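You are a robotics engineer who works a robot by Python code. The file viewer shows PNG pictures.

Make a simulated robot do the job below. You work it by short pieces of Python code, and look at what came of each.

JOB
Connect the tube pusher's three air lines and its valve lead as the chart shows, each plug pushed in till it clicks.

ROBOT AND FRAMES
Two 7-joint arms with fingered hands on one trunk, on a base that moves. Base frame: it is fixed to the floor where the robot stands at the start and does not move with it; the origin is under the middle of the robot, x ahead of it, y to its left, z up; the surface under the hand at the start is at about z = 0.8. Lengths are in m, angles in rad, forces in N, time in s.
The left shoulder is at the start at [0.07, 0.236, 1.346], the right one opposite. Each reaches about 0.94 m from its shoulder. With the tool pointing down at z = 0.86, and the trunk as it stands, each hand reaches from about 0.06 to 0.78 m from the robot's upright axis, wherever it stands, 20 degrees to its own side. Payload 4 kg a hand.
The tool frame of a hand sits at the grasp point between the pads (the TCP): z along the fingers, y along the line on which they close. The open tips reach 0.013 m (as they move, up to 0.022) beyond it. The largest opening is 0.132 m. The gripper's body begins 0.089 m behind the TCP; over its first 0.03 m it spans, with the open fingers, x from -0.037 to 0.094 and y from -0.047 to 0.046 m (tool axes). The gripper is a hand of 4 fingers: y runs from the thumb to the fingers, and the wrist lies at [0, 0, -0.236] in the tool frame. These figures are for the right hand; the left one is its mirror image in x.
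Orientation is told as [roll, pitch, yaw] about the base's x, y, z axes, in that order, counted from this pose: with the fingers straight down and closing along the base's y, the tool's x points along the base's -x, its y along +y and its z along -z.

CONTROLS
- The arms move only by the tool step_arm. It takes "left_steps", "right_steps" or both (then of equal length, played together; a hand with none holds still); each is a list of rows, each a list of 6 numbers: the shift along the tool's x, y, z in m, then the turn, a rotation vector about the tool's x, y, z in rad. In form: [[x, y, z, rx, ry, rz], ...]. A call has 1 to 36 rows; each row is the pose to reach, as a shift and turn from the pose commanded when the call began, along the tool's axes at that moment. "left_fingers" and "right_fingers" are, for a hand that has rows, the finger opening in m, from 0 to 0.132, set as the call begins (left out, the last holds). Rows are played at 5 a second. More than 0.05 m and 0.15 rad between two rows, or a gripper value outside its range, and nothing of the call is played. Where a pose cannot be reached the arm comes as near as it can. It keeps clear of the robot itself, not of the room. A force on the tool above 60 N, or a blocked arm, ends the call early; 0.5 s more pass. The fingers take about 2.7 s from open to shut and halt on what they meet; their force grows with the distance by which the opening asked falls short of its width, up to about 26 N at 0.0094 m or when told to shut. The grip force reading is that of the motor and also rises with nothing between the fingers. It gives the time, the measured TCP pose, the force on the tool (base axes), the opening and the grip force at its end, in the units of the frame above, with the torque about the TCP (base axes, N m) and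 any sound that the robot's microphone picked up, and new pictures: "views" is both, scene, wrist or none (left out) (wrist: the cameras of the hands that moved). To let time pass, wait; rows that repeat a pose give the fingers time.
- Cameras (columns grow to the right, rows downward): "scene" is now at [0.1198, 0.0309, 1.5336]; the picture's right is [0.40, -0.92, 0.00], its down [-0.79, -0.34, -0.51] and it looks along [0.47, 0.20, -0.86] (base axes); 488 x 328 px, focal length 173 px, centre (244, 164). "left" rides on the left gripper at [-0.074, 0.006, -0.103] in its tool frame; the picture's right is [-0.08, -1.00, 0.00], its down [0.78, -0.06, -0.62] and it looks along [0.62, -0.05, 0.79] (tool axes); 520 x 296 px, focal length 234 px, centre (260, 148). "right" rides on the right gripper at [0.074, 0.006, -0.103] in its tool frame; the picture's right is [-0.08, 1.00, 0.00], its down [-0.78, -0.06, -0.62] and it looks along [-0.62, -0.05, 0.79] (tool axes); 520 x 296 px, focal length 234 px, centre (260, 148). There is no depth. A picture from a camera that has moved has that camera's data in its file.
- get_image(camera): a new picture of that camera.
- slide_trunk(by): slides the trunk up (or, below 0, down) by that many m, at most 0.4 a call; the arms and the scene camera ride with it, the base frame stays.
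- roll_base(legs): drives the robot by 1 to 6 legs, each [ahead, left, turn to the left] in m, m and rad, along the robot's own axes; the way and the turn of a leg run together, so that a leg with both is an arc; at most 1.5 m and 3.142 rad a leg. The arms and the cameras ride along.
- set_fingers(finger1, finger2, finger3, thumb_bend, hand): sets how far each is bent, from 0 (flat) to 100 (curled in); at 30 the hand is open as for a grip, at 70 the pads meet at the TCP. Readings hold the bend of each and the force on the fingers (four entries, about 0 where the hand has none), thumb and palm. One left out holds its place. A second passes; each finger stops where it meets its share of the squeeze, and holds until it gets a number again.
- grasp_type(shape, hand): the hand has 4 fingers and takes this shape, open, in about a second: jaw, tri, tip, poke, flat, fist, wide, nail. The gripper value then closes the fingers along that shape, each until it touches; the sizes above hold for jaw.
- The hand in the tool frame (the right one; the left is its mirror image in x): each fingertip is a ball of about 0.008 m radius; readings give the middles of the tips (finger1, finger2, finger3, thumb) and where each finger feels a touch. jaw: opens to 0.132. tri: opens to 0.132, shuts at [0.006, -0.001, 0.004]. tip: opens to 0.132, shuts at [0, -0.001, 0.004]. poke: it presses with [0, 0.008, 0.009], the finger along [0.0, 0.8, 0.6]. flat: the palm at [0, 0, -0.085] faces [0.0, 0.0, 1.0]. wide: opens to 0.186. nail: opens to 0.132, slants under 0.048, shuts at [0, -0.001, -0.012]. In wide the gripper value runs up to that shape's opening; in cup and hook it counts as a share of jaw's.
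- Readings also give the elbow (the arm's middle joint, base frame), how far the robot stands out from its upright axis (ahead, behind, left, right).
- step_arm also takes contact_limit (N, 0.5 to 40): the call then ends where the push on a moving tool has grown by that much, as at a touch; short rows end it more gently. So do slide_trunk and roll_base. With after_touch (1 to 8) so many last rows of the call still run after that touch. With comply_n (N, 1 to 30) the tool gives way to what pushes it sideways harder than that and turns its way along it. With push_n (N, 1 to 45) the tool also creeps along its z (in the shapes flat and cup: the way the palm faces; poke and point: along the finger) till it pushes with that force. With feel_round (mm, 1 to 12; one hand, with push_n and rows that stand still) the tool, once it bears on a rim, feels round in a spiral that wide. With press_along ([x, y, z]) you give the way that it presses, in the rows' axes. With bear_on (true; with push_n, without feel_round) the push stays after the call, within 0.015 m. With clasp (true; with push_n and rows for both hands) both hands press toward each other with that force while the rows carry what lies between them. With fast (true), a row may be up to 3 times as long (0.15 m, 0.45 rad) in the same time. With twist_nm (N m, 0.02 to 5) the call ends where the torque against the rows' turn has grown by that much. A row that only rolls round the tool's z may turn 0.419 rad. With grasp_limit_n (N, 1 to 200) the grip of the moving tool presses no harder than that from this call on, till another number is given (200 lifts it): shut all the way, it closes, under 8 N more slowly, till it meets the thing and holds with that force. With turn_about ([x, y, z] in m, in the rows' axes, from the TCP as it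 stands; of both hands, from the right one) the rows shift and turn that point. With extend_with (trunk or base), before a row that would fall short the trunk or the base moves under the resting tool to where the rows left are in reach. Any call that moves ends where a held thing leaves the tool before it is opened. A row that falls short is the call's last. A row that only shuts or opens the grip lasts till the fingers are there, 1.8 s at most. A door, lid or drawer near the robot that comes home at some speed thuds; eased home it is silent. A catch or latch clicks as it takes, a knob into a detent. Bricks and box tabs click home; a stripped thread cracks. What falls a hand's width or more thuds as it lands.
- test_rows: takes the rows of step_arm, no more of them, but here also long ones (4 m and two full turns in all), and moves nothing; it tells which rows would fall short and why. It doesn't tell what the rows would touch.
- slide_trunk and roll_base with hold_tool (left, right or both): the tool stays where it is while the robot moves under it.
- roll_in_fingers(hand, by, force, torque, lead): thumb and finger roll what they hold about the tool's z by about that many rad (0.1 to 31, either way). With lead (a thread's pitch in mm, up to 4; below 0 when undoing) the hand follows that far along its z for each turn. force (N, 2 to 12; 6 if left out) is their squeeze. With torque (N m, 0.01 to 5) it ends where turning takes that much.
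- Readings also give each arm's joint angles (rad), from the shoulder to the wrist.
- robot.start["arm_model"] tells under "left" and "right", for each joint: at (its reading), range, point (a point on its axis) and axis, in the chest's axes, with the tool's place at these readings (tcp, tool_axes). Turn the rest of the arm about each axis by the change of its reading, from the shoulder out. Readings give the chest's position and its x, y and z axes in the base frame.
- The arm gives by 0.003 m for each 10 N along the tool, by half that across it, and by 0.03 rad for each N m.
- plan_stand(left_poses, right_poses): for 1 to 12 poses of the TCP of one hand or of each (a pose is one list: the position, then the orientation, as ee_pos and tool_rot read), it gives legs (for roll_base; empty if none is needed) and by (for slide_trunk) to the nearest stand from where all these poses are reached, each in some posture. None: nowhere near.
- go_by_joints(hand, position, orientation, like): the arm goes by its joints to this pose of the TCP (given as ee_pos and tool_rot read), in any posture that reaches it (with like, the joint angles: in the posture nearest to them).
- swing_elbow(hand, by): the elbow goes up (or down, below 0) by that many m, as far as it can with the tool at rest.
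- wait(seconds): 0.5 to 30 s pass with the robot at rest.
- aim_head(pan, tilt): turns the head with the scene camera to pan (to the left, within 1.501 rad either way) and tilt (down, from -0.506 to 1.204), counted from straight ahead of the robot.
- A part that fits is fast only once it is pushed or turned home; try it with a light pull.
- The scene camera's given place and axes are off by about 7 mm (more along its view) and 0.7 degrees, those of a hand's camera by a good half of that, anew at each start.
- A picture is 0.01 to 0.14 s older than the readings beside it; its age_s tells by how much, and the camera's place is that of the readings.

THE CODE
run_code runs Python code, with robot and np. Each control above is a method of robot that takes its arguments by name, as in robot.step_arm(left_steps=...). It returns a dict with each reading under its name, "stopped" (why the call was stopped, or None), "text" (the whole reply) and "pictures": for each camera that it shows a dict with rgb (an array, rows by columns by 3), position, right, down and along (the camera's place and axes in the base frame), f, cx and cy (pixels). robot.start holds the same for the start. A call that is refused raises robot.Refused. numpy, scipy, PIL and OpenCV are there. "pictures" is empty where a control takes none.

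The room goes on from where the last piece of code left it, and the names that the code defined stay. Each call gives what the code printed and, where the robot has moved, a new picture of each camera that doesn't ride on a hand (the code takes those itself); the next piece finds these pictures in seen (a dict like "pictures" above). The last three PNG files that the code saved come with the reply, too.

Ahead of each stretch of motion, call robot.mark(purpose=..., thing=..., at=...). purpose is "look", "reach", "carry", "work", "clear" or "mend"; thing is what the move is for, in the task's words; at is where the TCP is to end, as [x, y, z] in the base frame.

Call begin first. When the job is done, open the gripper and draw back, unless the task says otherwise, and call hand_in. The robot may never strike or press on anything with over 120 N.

Request:
begin()

```text
The code runs in /workdir/runs/start0.
time: 0.0
left_ee_pos: [0.3349, 0.4141, 1.1681]
left_tool_rot: [-0.002, 0.0, 0.002]
left_wrist_force: [0.4, 0.9, 0.1]
left_moment: [-0.02, 0.0, -0.02]
left_opening: 0.1316
left_finger_force: 0.0
left_shape: jaw
left_bend: [30.0, 30.0, 30.0, 30.0]
left_finger forces: [0.0, 0.0, 0.0, 0.0, 0.1, 0.0]
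left_fingertips: [[-0.0233, 0.0737, 0.0054], [-0.0007, 0.0738, 0.0048], [0.0228, 0.0745, 0.0051], [-0.0001, -0.076, 0.0046]]
left_joint angles: [0.171, 2.164, -0.047, 2.347, -1.227, 0.506, -2.34]
left_elbow: [0.0667, 0.523, 1.5397]
right_ee_pos: [0.4862, -0.0108, 1.1729]
right_tool_rot: [-0.004, 0.002, -0.001]
right_wrist_force: [-0.1, -0.6, -0.2]
right_moment: [0.01, -0.01, -0.04]
right_opening: 0.132
right_finger_force: 0.1
right_shape: jaw
right_bend: [30.0, 30.0, 30.0, 30.0]
right_finger forces: [0.0, 0.1, 0.0, 0.0, 0.0, 0.0]
right_fingertips: [[0.0226, 0.075, 0.0051], [0.0004, 0.0741, 0.0051], [-0.0233, 0.0745, 0.0051], [0.0002, -0.0751, 0.0039]]
right_joint angles: [2.447, 0.079, -2.257, 1.817, -0.784, 0.712, 1.719]
right_elbow: [0.3051, -0.2367, 1.5969]
trunk travel left (down, up): [-0.825, 0.115]
robot x, y, heading: [-0.0013, 0.0013, 0.001]
stands out: [0.534, 0.288, 0.612, 0.31]
chest position: [0.0031, 0.0022, 1.3452]
chest axes: [[1.0, 0.0, -0.0025], [0.0, 1.0, -0.0016], [0.0025, 0.0016, 1.0]]
head pan, tilt: [0.407, 1.033]
at 0 s; pictures: scene
```

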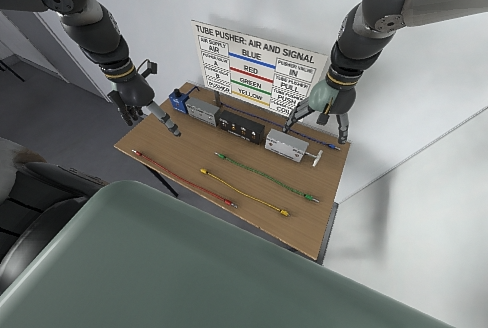

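```python
from PIL import Image
import cv2, json
print(robot.start.keys())
def save(p, name, s=3, crop=None):
    im = p['rgb'] if isinstance(p, dict) else p
    im = np.asarray(im).astype(np.uint8)
    if crop: 
        x0,y0,x1,y1=crop; im=im[y0:y1,x0:x1]
    Image.fromarray(im).resize((im.shape[1]*s, im.shape[0]*s), Image.BICUBIC).save(name)
P={}
for c in ['scene','left','right']:
    r=robot.get_image(camera=c)
    P[c]=r['pictures'][c]
    print({k:v for k,v in P[c].items() if k!='rgb'})
    save(P[c], f'{c}0.png', 3)
print(robot.start['arm_model'])
```

```text
dict_keys(['stopped', 'text', 'time', 'left_ee_pos', 'left_tool_rot', 'left_wrist_force', 'left_moment', 'left_opening', 'left_finger_force', 'left_shape', 'left_bend', 'left_finger forces', 'left_fingertips', 'left_joint angles', 'left_elbow', 'right_ee_pos', 'right_tool_rot', 'right_wrist_force', 'right_moment', 'right_opening', 'right_finger_force', 'right_shape', 'right_bend', 'right_finger forces', 'right_fingertips', 'right_joint angles', 'right_elbow', 'trunk travel left (down, up)', 'robot x, y, heading', 'stands out', 'chest position', 'chest axes', 'head pan, tilt', 'pictures', 'arm_model'])
{'position': array([0.1198, 0.0309, 1.5336]), 'right': array([ 3.962e-01, -9.182e-01,  5.000e-04]), 'down': array([-0.7897, -0.341 , -0.5099]), 'along': array([ 0.4684,  0.2016, -0.8602]), 'f': 172.9, 'cx': 244.0, 'cy': 164.0, 'age_s': 0.043}
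{'position': array([0.41  , 0.4198, 1.2711]), 'right': array([ 0.0792, -0.9968,  0.001 ]), 'down': array([-0.7835, -0.0617,  0.6182]), 'along': array([-0.6163, -0.0497, -0.786 ]), 'f': 233.9, 'cx': 260.0, 'cy': 148.0, 'age_s': 0.039}
{'position': array([ 0.411 , -0.0053,  1.2771]), 'right': array([ 7.830e-02,  9.969e-01, -7.000e-04]), 'down': array([ 0.7859, -0.0613,  0.6153]), 'along': array([ 0.6134, -0.0487, -0.7883]), 'f': 233.9, 'cx': 260.0, 'cy': 148.0, 'age_s': 0.05}
{'left': {'at': [0.17087, 2.16491, -0.04765, 2.34782, -1.22697, 0.50527, -2.34014], 'range': [[-1.15192, 2.96706], [-0.40143, 2.56563], [-2.56563, 2.56563], [0.03491, 2.51327], [-1.46608, 1.46608], [-2.00713, 2.00713], [-3.00197, 3.00197]], 'point': [[0.0666, 0.1601, 0.0007], [0.0666, 0.2333, 0.0008], [0.0565, 0.3196, 0.0584], [0.0641, 0.5217, 0.197], [0.3006, 0.3835, 0.1304], [0.3282, 0.41, 0.0619], [0.3285, 0.4101, 0.0069]], 'axis': [[0.0, -1.0, -0.0016], [0.985, -0.0003, 0.1725], [0.0966, -0.8278, -0.5527], [0.096, 0.5604, -0.8226], [-0.6257, -0.6088, -0.4877], [-0.6965, 0.7176, -0.0022], [-0.0045, -0.0014, 1.0]], 'slides': [False, False, False, False, False, False, False], 'tcp': [0.3293, 0.4103, -0.1744], 'tool_axes': [[-1.0, -0.0011, -0.0045], [-0.0011, 1.0, 0.0014], [0.0045, 0.0014, -1.0]]}, 'right': {'at': [2.4466, 0.07924, -2.25741, 1.81706, -0.78418, 0.71262, 1.71863], 'range': [[-1.15192, 2.96706], [-0.40143, 2.56563], [-2.56563, 2.56563], [0.03491, 2.51327], [-1.46608, 1.46608], [-2.00713, 2.00713], [-3.00197, 3.00197]], 'point': [[0.0666, -0.1644, 0.0002], [0.0666, -0.2377, 0.0001], [0.1329, -0.2461, 0.08], [0.3042, -0.2414, 0.2553], [0.4273, -0.0228, 0.1267], [0.4783, -0.0151, 0.0676], [0.4785, -0.015, 0.0126]], 'axis': [[0.0, -1.0, -0.0016], [0.7697, 0.001, -0.6384], [0.6364, -0.0804, 0.7671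], [-0.5633, 0.631, 0.5334], [0.7457, 0.1102, 0.6571], [-0.1474, 0.9891, 0.0014], [0.0041, 0.0021, -1.0]], 'slides': [False, False, False, False, False, False, False], 'tcp': [0.4793, -0.0146, -0.1688], 'tool_axes': [[-1.0, 0.0, -0.0041], [0.0, 1.0, 0.0021], [0.0041, 0.0021, -1.0]]}}
at 0 s; pictures: scene0.png, left0.png, right0.png
```

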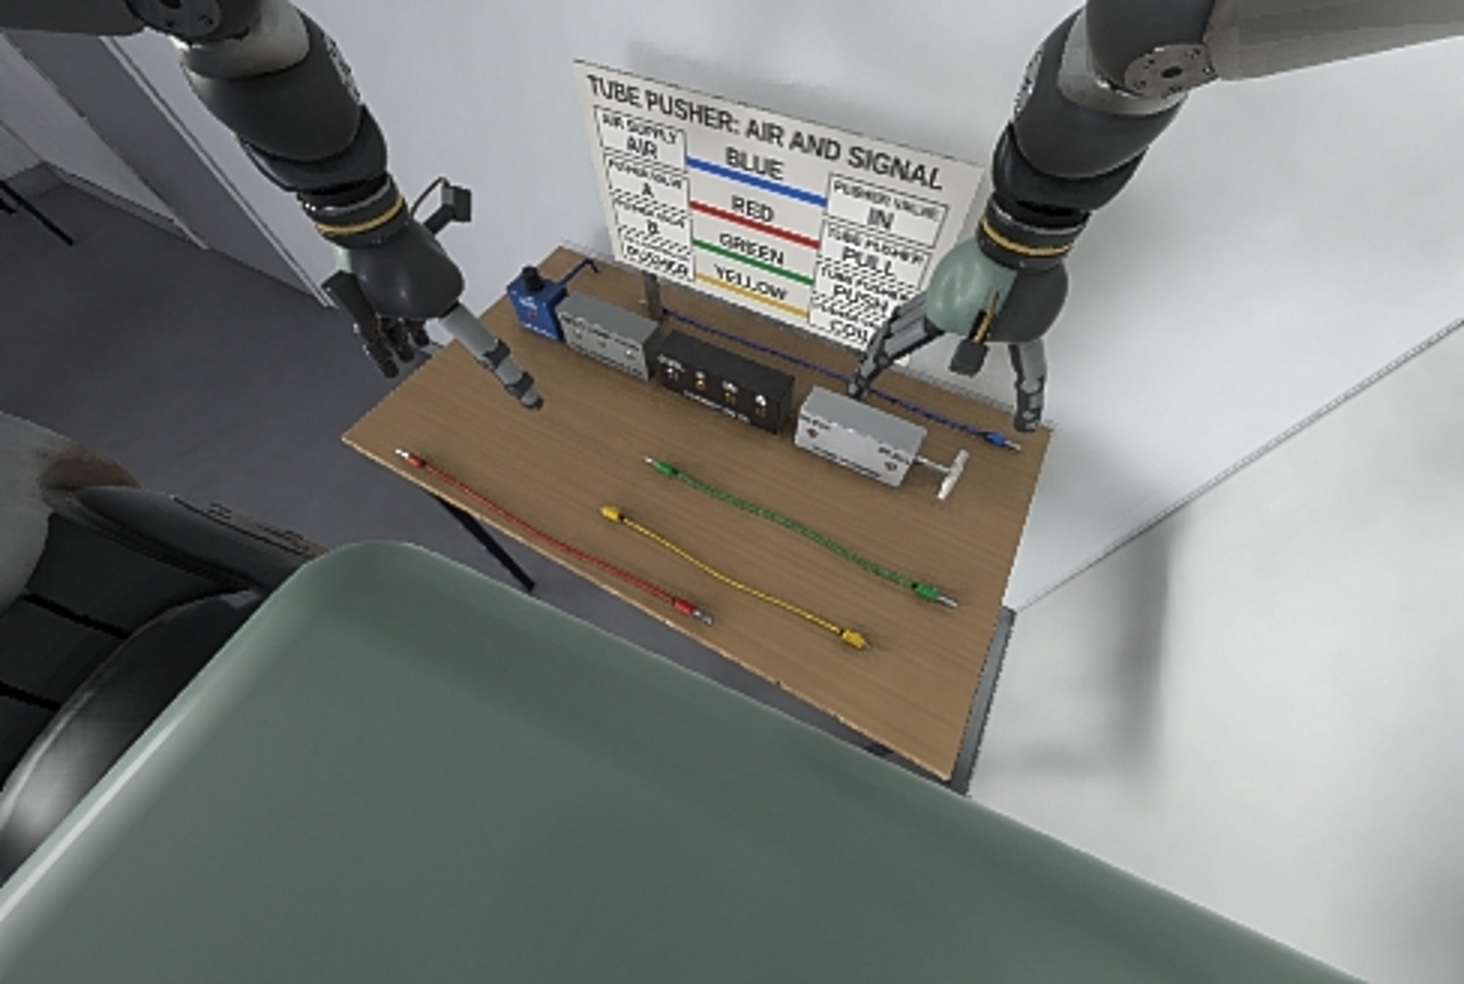

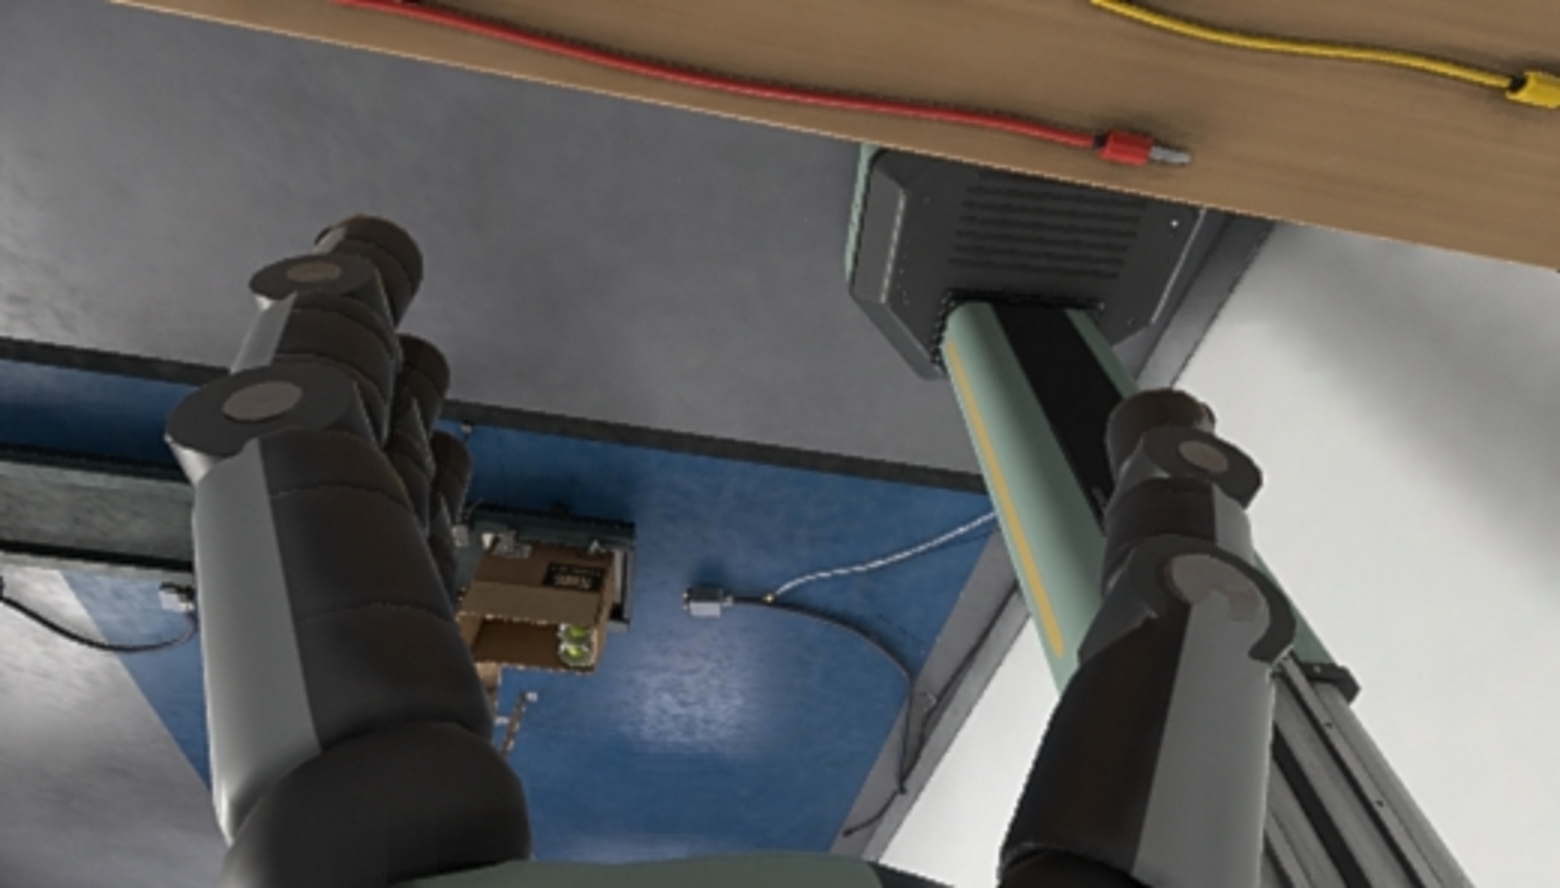

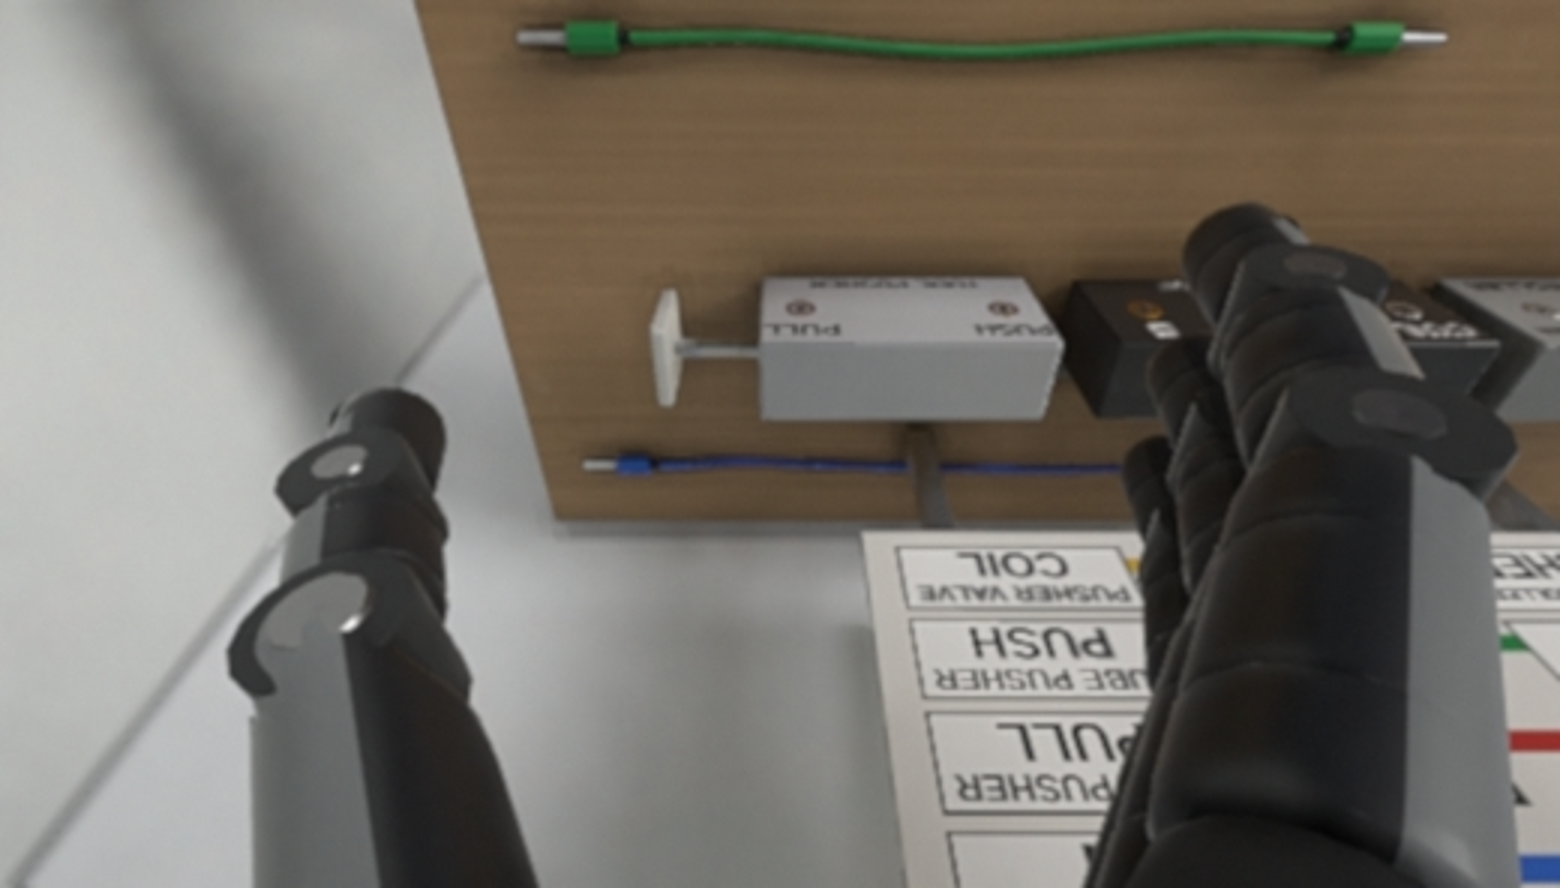

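```python
def ray(p,u,v):
    d=p['along']+p['right']*(u-p['cx'])/p['f']+p['down']*(v-p['cy'])/p['f']
    return p['position'], d/np.linalg.norm(d)
def onz(p,u,v,z=0.8):
    o,d=ray(p,u,v); return o+d*(z-o[2])/d[2]
def proj(p,X):
    d=np.asarray(X)-p['position']; z=d@p['along']
    return np.array([p['cx']+p['f']*(d@p['right'])/z, p['cy']+p['f']*(d@p['down'])/z])
def tri(obs):
    A=np.zeros((3,3));b=np.zeros(3)
    for p,u,v in obs:
        o,d=ray(p,u,v); M=np.eye(3)-np.outer(d,d); A+=M;b+=M@o
    X=np.linalg.solve(A,b)
    return X,[np.round(proj(p,X)-[u,v],1) for p,u,v in obs]
np.set_printoptions(precision=4,suppress=True)
save(P['scene'],'a.png',8,(160,10,360,170))
save(P['scene'],'b.png',7,(105,120,345,270))
# top view
def topview(p,name,z=0.8,xr=(0.15,0.95),yr=(-0.45,0.8),res=0.001):
    xs=np.arange(xr[1],xr[0],-res); ys=np.arange(yr[1],yr[0],-res)
    Y,X=np.meshgrid(ys,xs)
    D=np.stack([X,Y,np.full_like(X,z)],-1)-p['position']
    Z=D@p['along']
    U=p['cx']+p['f']*(D@p['right'])/Z; V=p['cy']+p['f']*(D@p['down'])/Z
    im=cv2.remap(np.asarray(p['rgb']).astype(np.uint8),(U-0.5).astype(np.float32),(V-0.5).astype(np.float32),cv2.INTER_CUBIC)
    im=np.ascontiguousarray(im)
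    g=0.1 if res>0.0006 else 0.02
    for x in np.arange(np.ceil(xr[0]/g)*g,xr[1],g):
        r=int((xr[1]-x)/res); cv2.line(im,(0,r),(12,r),(255,255,0),1); cv2.putText(im,f'{x:.2f}',(14,r+4),0,0.4,(255,255,0),1)
    for y in np.arange(np.ceil(yr[0]/g)*g,yr[1],g):
        c=int((yr[1]-y)/res); cv2.line(im,(c,0),(c,12),(255,255,0),1); cv2.putText(im,f'{y:.2f}',(c-14,24),0,0.4,(255,255,0),1)
    for x in np.arange(np.ceil(xr[0]/g)*g,xr[1],g):
        for y in np.arange(np.ceil(yr[0]/g)*g,yr[1],g):
            cv2.circle(im,(int((yr[1]-y)/res),int((xr[1]-x)/res)),1,(0,255,255),-1)
    Image.fromarray(im).save(name)
topview(P['scene'],'c.png')
```

```text
at 0 s; pictures: a.png, b.png, c.png
```

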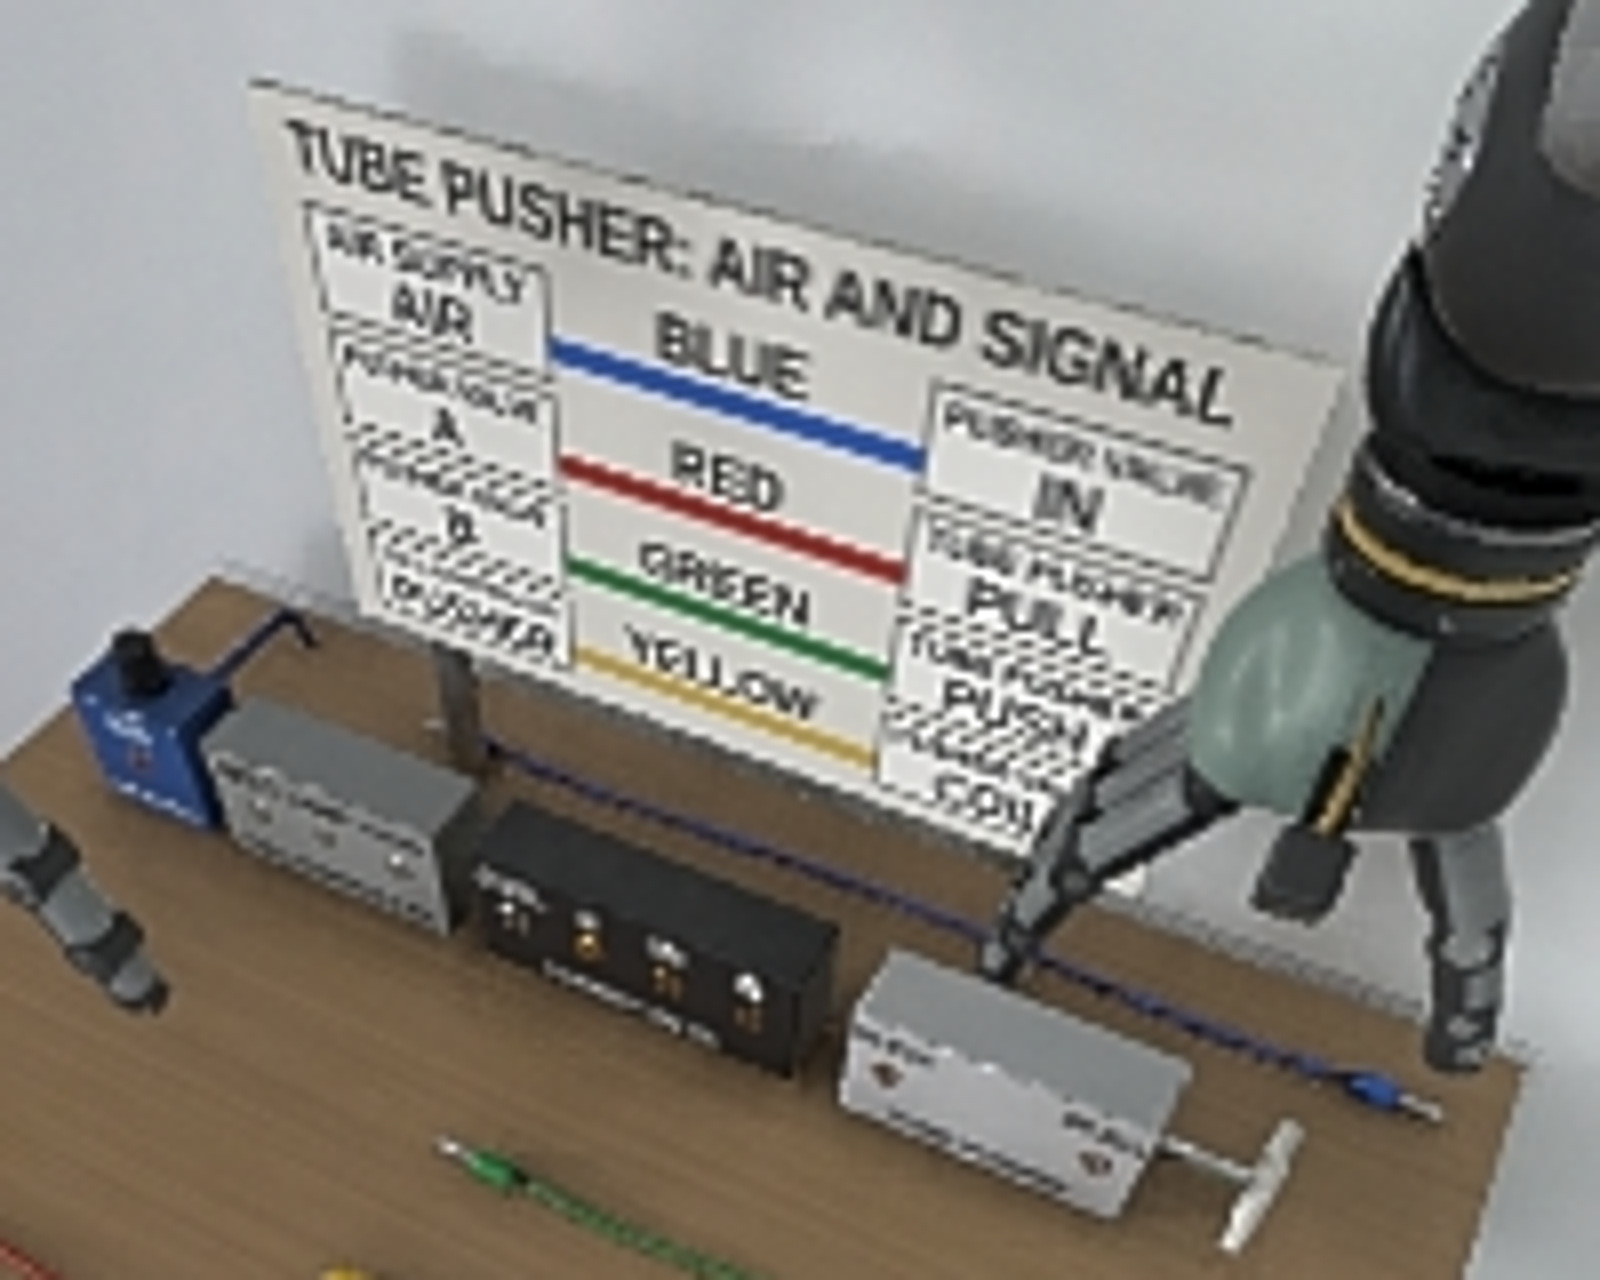

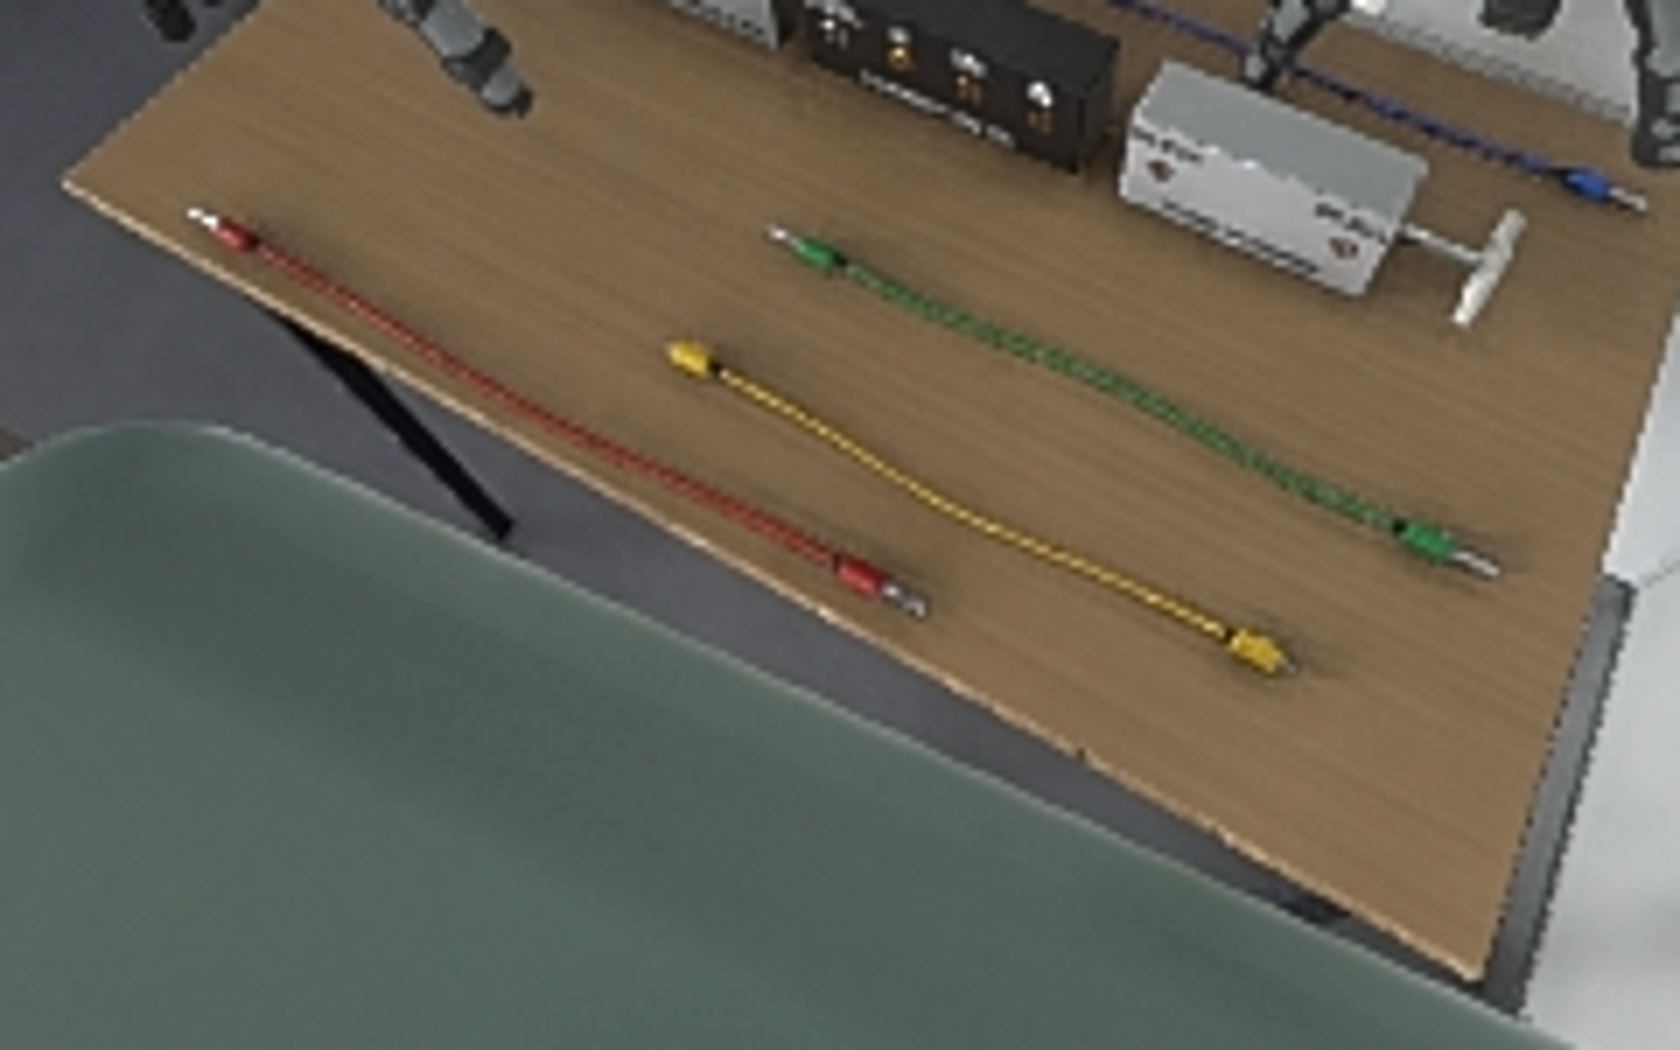

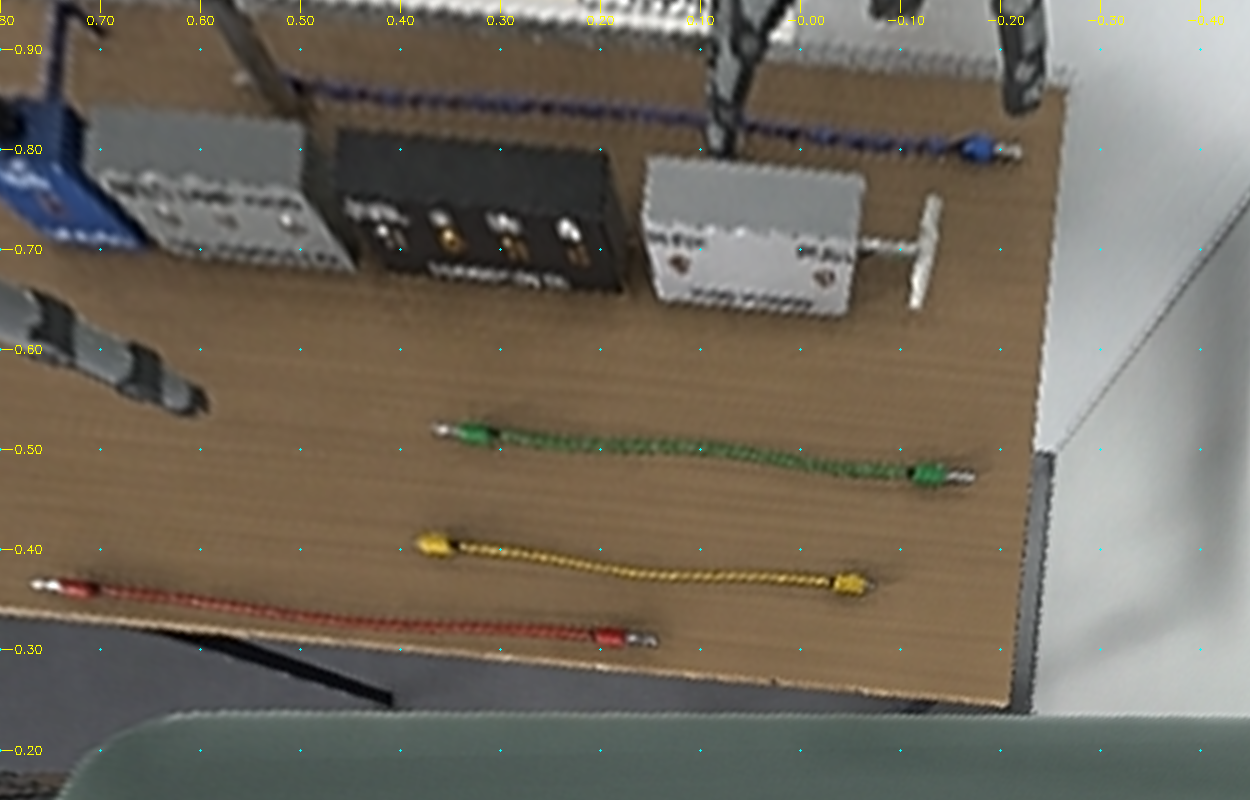

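```python
S=P['scene'];R=P['right'];L=P['left']
def a(u,v): return (S,160+u/8,10+v/8)
def b(u,v): return (S,105+u/7,120+v/7)
def r3(u,v): return (R,u/3,v/3)
def l3(u,v): return (L,u/3,v/3)
pts={'pusher front bottom right':[a(1115,1218),r3(765,278)],
'pusher front bottom left':[a(838,1105),r3(1025,278)],
'pusher back top right':[a(1190,1068),r3(761,418)],
'pusher back top left':[a(895,950),r3(1044,418)],
'PULL':[a(1096,1162),r3(800,308)],'PUSH':[a(886,1075),r3(1003,308)],
'A':[a(748,1017),r3(1142,309)],
'blue tip':[a(1442,1115),r3(583,465)],'blue body':[a(1375,1090),r3(633,465)],
'green R tip':[b(1500,572),r3(517,38)],'green L tip':[b(768,230),r3(1447,37)],
'green R body':[b(1428,541),r3(593,38)],'green L body':[b(815,252),r3(1376,37)],
'red R tip':[b(928,608),l3(1190,158)],'red R body':[b(860,575),l3(1126,148)],
'table back right':[a(1522,1068),r3(553,520)],
'chart bottom right':[a(1140,895),r3(862,531)],
}
for k,o in pts.items(): print(k,*tri(o))
print('post R',onz(*r3(918,428)), 'post L', onz(*a(470,775)))
print('blue left tip',onz(*a(428,722),z=0.808))
print('plate', onz(*r3(670,290),z=0.82),onz(*r3(668,405),z=0.865))
save(R,'a.png',8,(160,0,360,180))
save(L,'b.png',8,(340,0,520,80))
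```

```text
pusher front bottom right [ 0.6078 -0.036   0.8435] [array([-1. , -0.5]), array([-2.5, -0.3])]
pusher front bottom left [0.6172 0.1361 0.8494] [array([-0.2, -0.5]), array([-1. , -0.9])]
pusher back top right [ 0.665  -0.0423  0.9215] [array([-1. , -0.6]), array([-2.6, -0.4])]
pusher back top left [0.6581 0.1269 0.9483] [array([-0. , -0.3]), array([-0.4, -0.7])]
PULL [ 0.607  -0.0131  0.8903] [array([-0.8, -0.6]), array([-2.4, -0.5])]
PUSH [0.6128 0.1102 0.8973] [array([-0.2, -0.4]), array([-0.8, -0.7])]
A [0.6269 0.1998 0.8874] [array([0., 0.]), array([0., 0.])]
blue tip [ 0.8179 -0.226   0.7736] [array([-0.9,  0.4]), array([-1.2,  1.4])]
blue body [ 0.8182 -0.1792  0.7773] [array([-1.1,  0.3]), array([-1.6,  1.3])]
green R tip [ 0.4637 -0.1653  0.818 ] [array([-1.2, -0.1]), array([-2.5,  0.8])]
green L tip [0.4984 0.3484 0.8423] [array([-0.1, -0.2]), array([-0.4, -0.4])]
green R body [ 0.4667 -0.1214  0.8177] [array([-1. , -0.2]), array([-2.3,  0.5])]
green L body [0.4955 0.3107 0.8415] [array([-0.1, -0.2]), array([-0.5, -0.4])]
red R tip [0.3036 0.1454 0.8093] [array([-1.3,  0.9]), array([ 3.3, -2.6])]
red R body [0.306  0.1909 0.8128] [array([-1. ,  0.6]), array([ 2.5, -2.1])]
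table back right [ 0.9064 -0.2835  0.7496] [array([-0.4,  0.3]), array([-0.3,  0.8])]
chart bottom right [0.6374 0.0138 1.0538] [array([0. , 0.1]), array([0.2, 0.3])]
post R [0.7742 0.0831 0.8   ] post L [0.8318 0.5063 0.8   ]
blue left tip [0.8642 0.559  0.808 ]
plate [ 0.6232 -0.1001  0.82  ] [ 0.6902 -0.1077  0.865 ]
at 0 s; pictures: a.png, b.png
```

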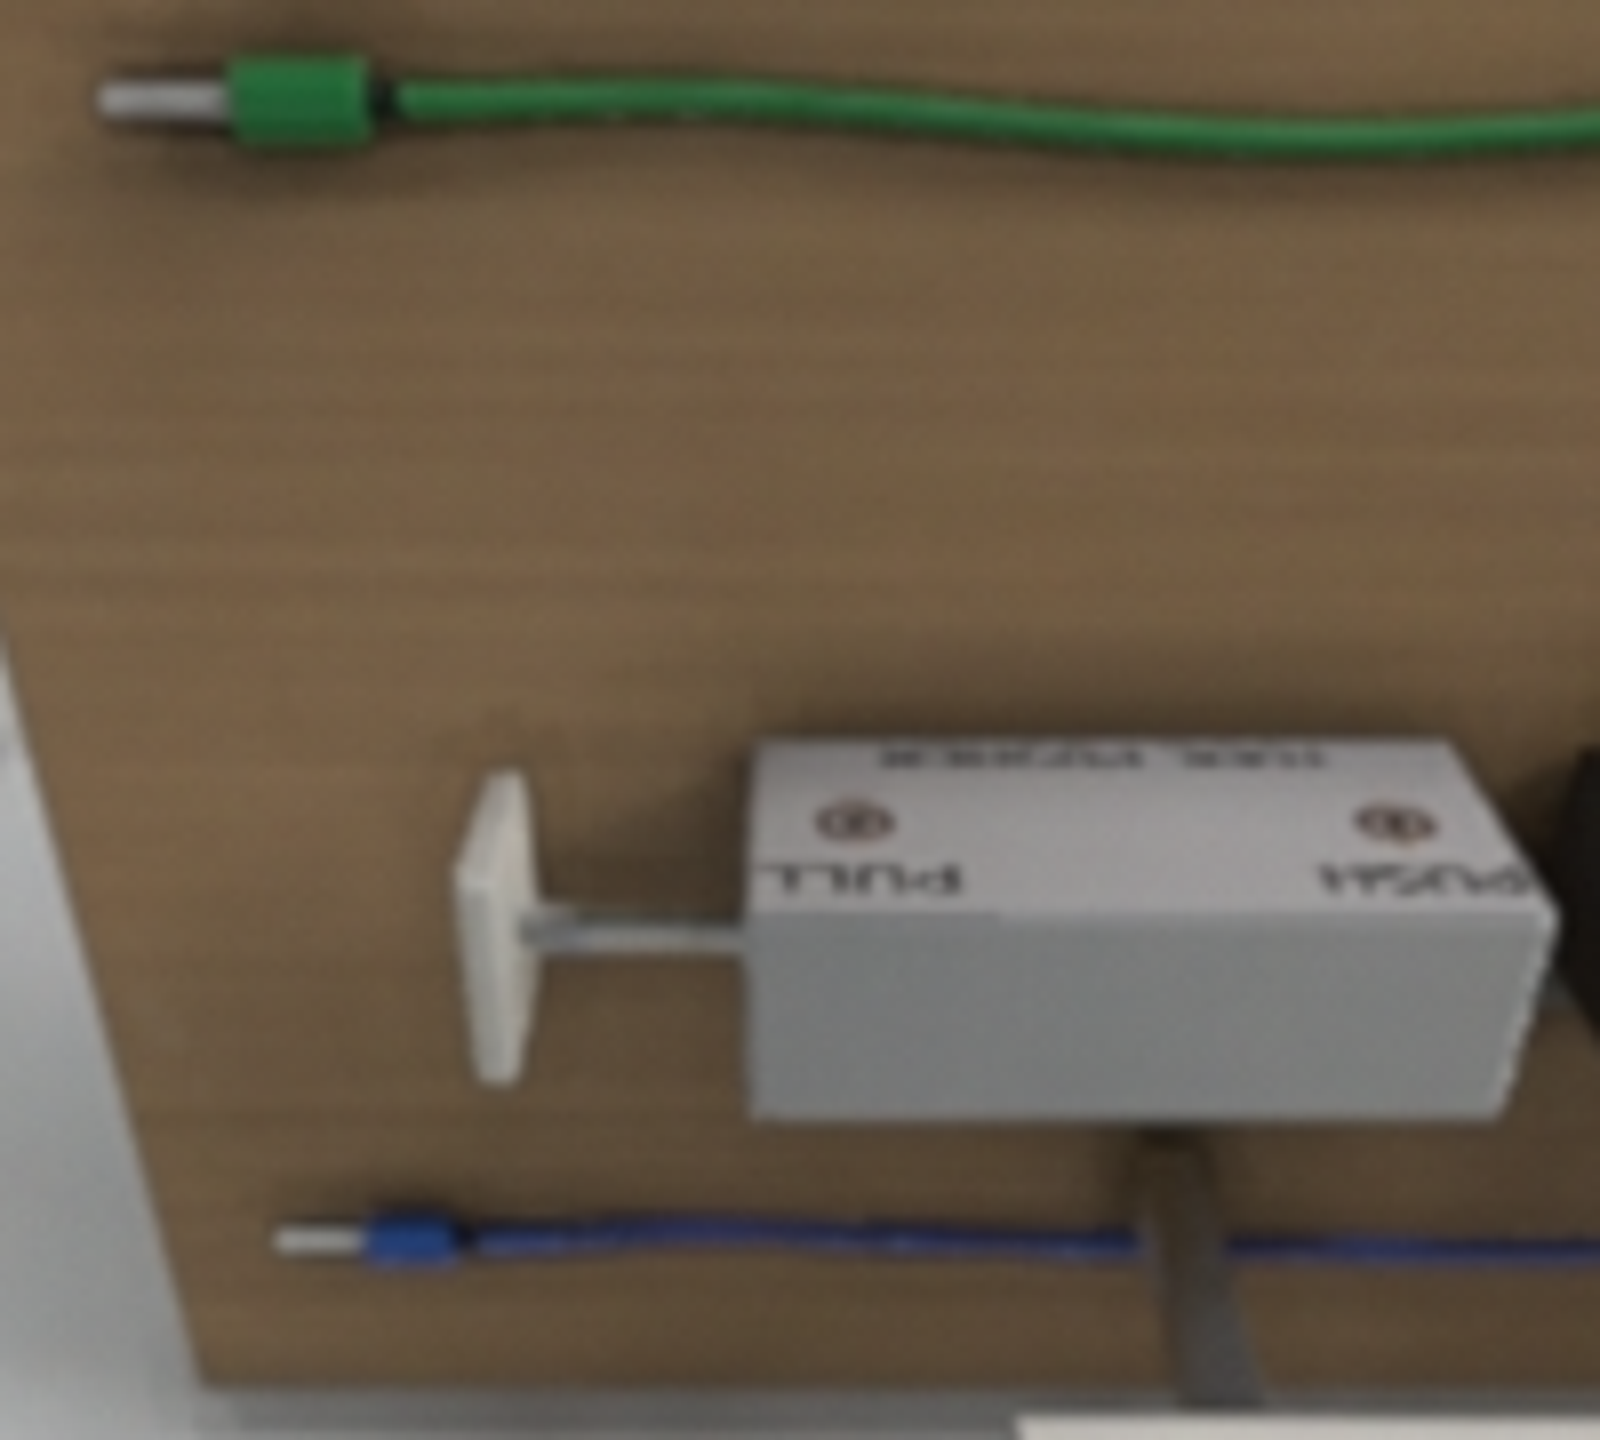

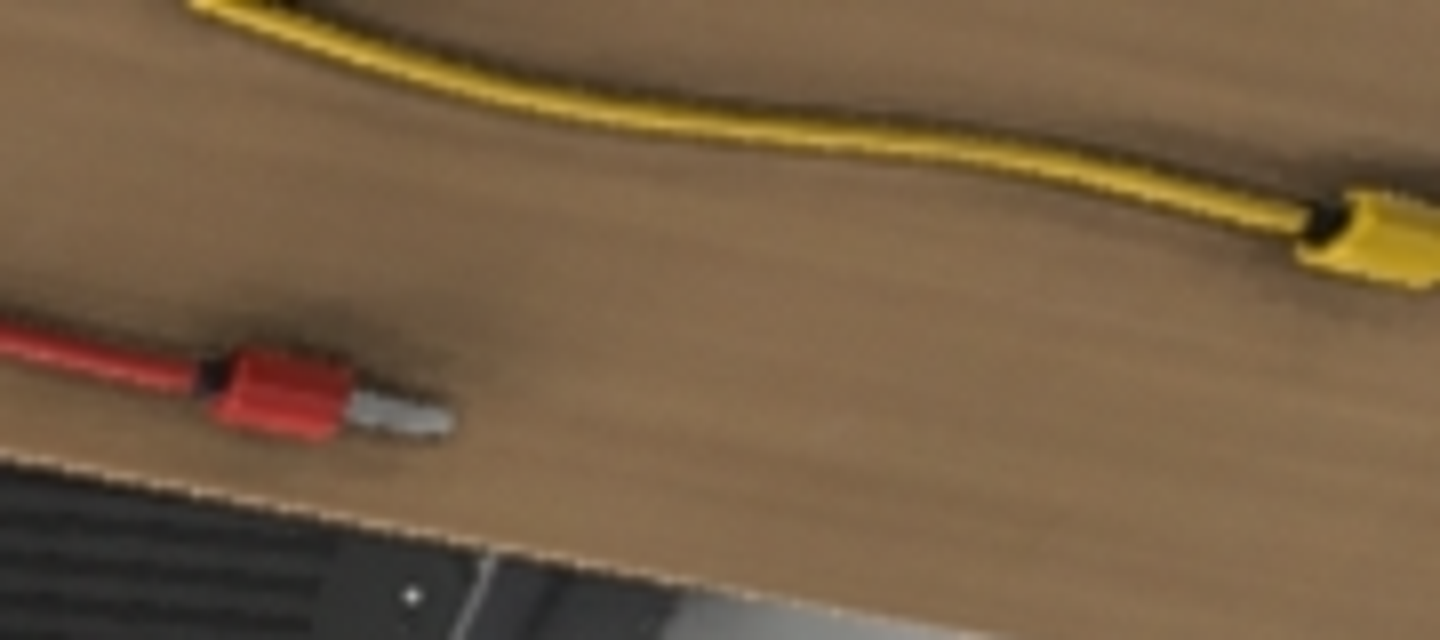

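```python
from scipy.spatial.transform import Rotation as Rot, Slerp
R0=np.diag([-1.,1.,-1.])
def rpy2R(rpy): return Rot.from_euler('xyz',rpy).as_matrix()@R0
def R2rpy(Rm): return Rot.from_matrix(Rm@R0.T).as_euler('xyz')
last=robot.start
def show(r,h,full=False):
    print('t',r['time'],'stopped',r['stopped'])
    for hh in ([h] if h!='both' else ['left','right']):
        print(hh,'pos',r[hh+'_ee_pos'],'rot',r[hh+'_tool_rot'],'F',r[hh+'_wrist_force'],'M',r[hh+'_moment'],'open',r[hh+'_opening'],'grip',r[hh+'_finger_force'])
        print('   q',r[hh+'_joint angles'],'elbow',r[hh+'_elbow'])
        if full: print('   tips',r[hh+'_fingertips'],'bend',r[hh+'_bend'],'ff',r[hh+'_finger forces'])
    for line in r['text'].split('\n'):
        k=line.split(':')[0]
        if not (k.startswith('left_') or k.startswith('right_') or k in ('time','trunk travel left (down, up)','robot x, y, heading','stands out','chest position','chest axes','head pan, tilt')) or 'touch' in k: print('  >',line)
robot.mark(purpose='reach',thing='green air line, right plug',at=[0.472,-0.125,0.812])
r=robot.grasp_type(shape='tip',hand='right'); last=r
print(r['text'])
p=robot.get_image(camera='right')['pictures']['right']; save(p,'a.png',3)
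p=robot.get_image(camera='scene')['pictures']['scene']; save(p,'b.png',8,(250,50,400,170))
```

```text
time: 0.9
left_ee_pos: [0.3348, 0.4136, 1.1681]
left_tool_rot: [-0.004, 0.002, 0.002]
left_wrist_force: [0.9, 0.0, -0.4]
left_moment: [-0.04, 0.02, 0.0]
left_opening: 0.1316
left_finger_force: 0.1
left_shape: jaw
left_bend: [30.0, 30.0, 30.0, 30.0]
left_finger forces: [0.0, 0.1, 0.0, 0.1, 0.1, 0.1]
left_fingertips: [[-0.0233, 0.0737, 0.0054], [-0.0007, 0.0738, 0.0048], [0.0228, 0.0745, 0.0051], [-0.0001, -0.076, 0.0046]]
left_joint angles: [0.169, 2.164, -0.045, 2.347, -1.227, 0.506, -2.339]
left_elbow: [0.0696, 0.5266, 1.542]
right_ee_pos: [0.4861, -0.0113, 1.1732]
right_tool_rot: [-0.004, 0.002, -0.001]
right_wrist_force: [0.7, -0.4, 0.6]
right_moment: [0.03, 0.0, 0.0]
right_opening: 0.1321
right_finger_force: 0.0
right_shape: tip
right_bend: [4.0, 30.0, 4.0, 25.0]
right_finger forces: [0.1, 0.0, 0.1, 0.0, 0.1, 0.0]
right_fingertips: [[0.0231, 0.0992, -0.0098], [0.0004, 0.0741, 0.0051], [-0.0232, 0.0995, -0.0096], [0.0007, -0.076, 0.004]]
right_joint angles: [2.447, 0.079, -2.258, 1.817, -0.785, 0.714, 1.717]
right_elbow: [0.3089, -0.2385, 1.6026]
trunk travel left (down, up): [-0.825, 0.115]
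robot x, y, heading: [-0.0013, 0.0013, 0.001]
stands out: [0.534, 0.288, 0.612, 0.31]
chest position: [0.0031, 0.0022, 1.3452]
chest axes: [[1.0, 0.0, -0.0025], [0.0, 1.0, -0.0016], [0.0025, 0.0016, 1.0]]
head pan, tilt: [0.407, 1.033]
at 1 s; pictures: scene, a.png, b.png
```

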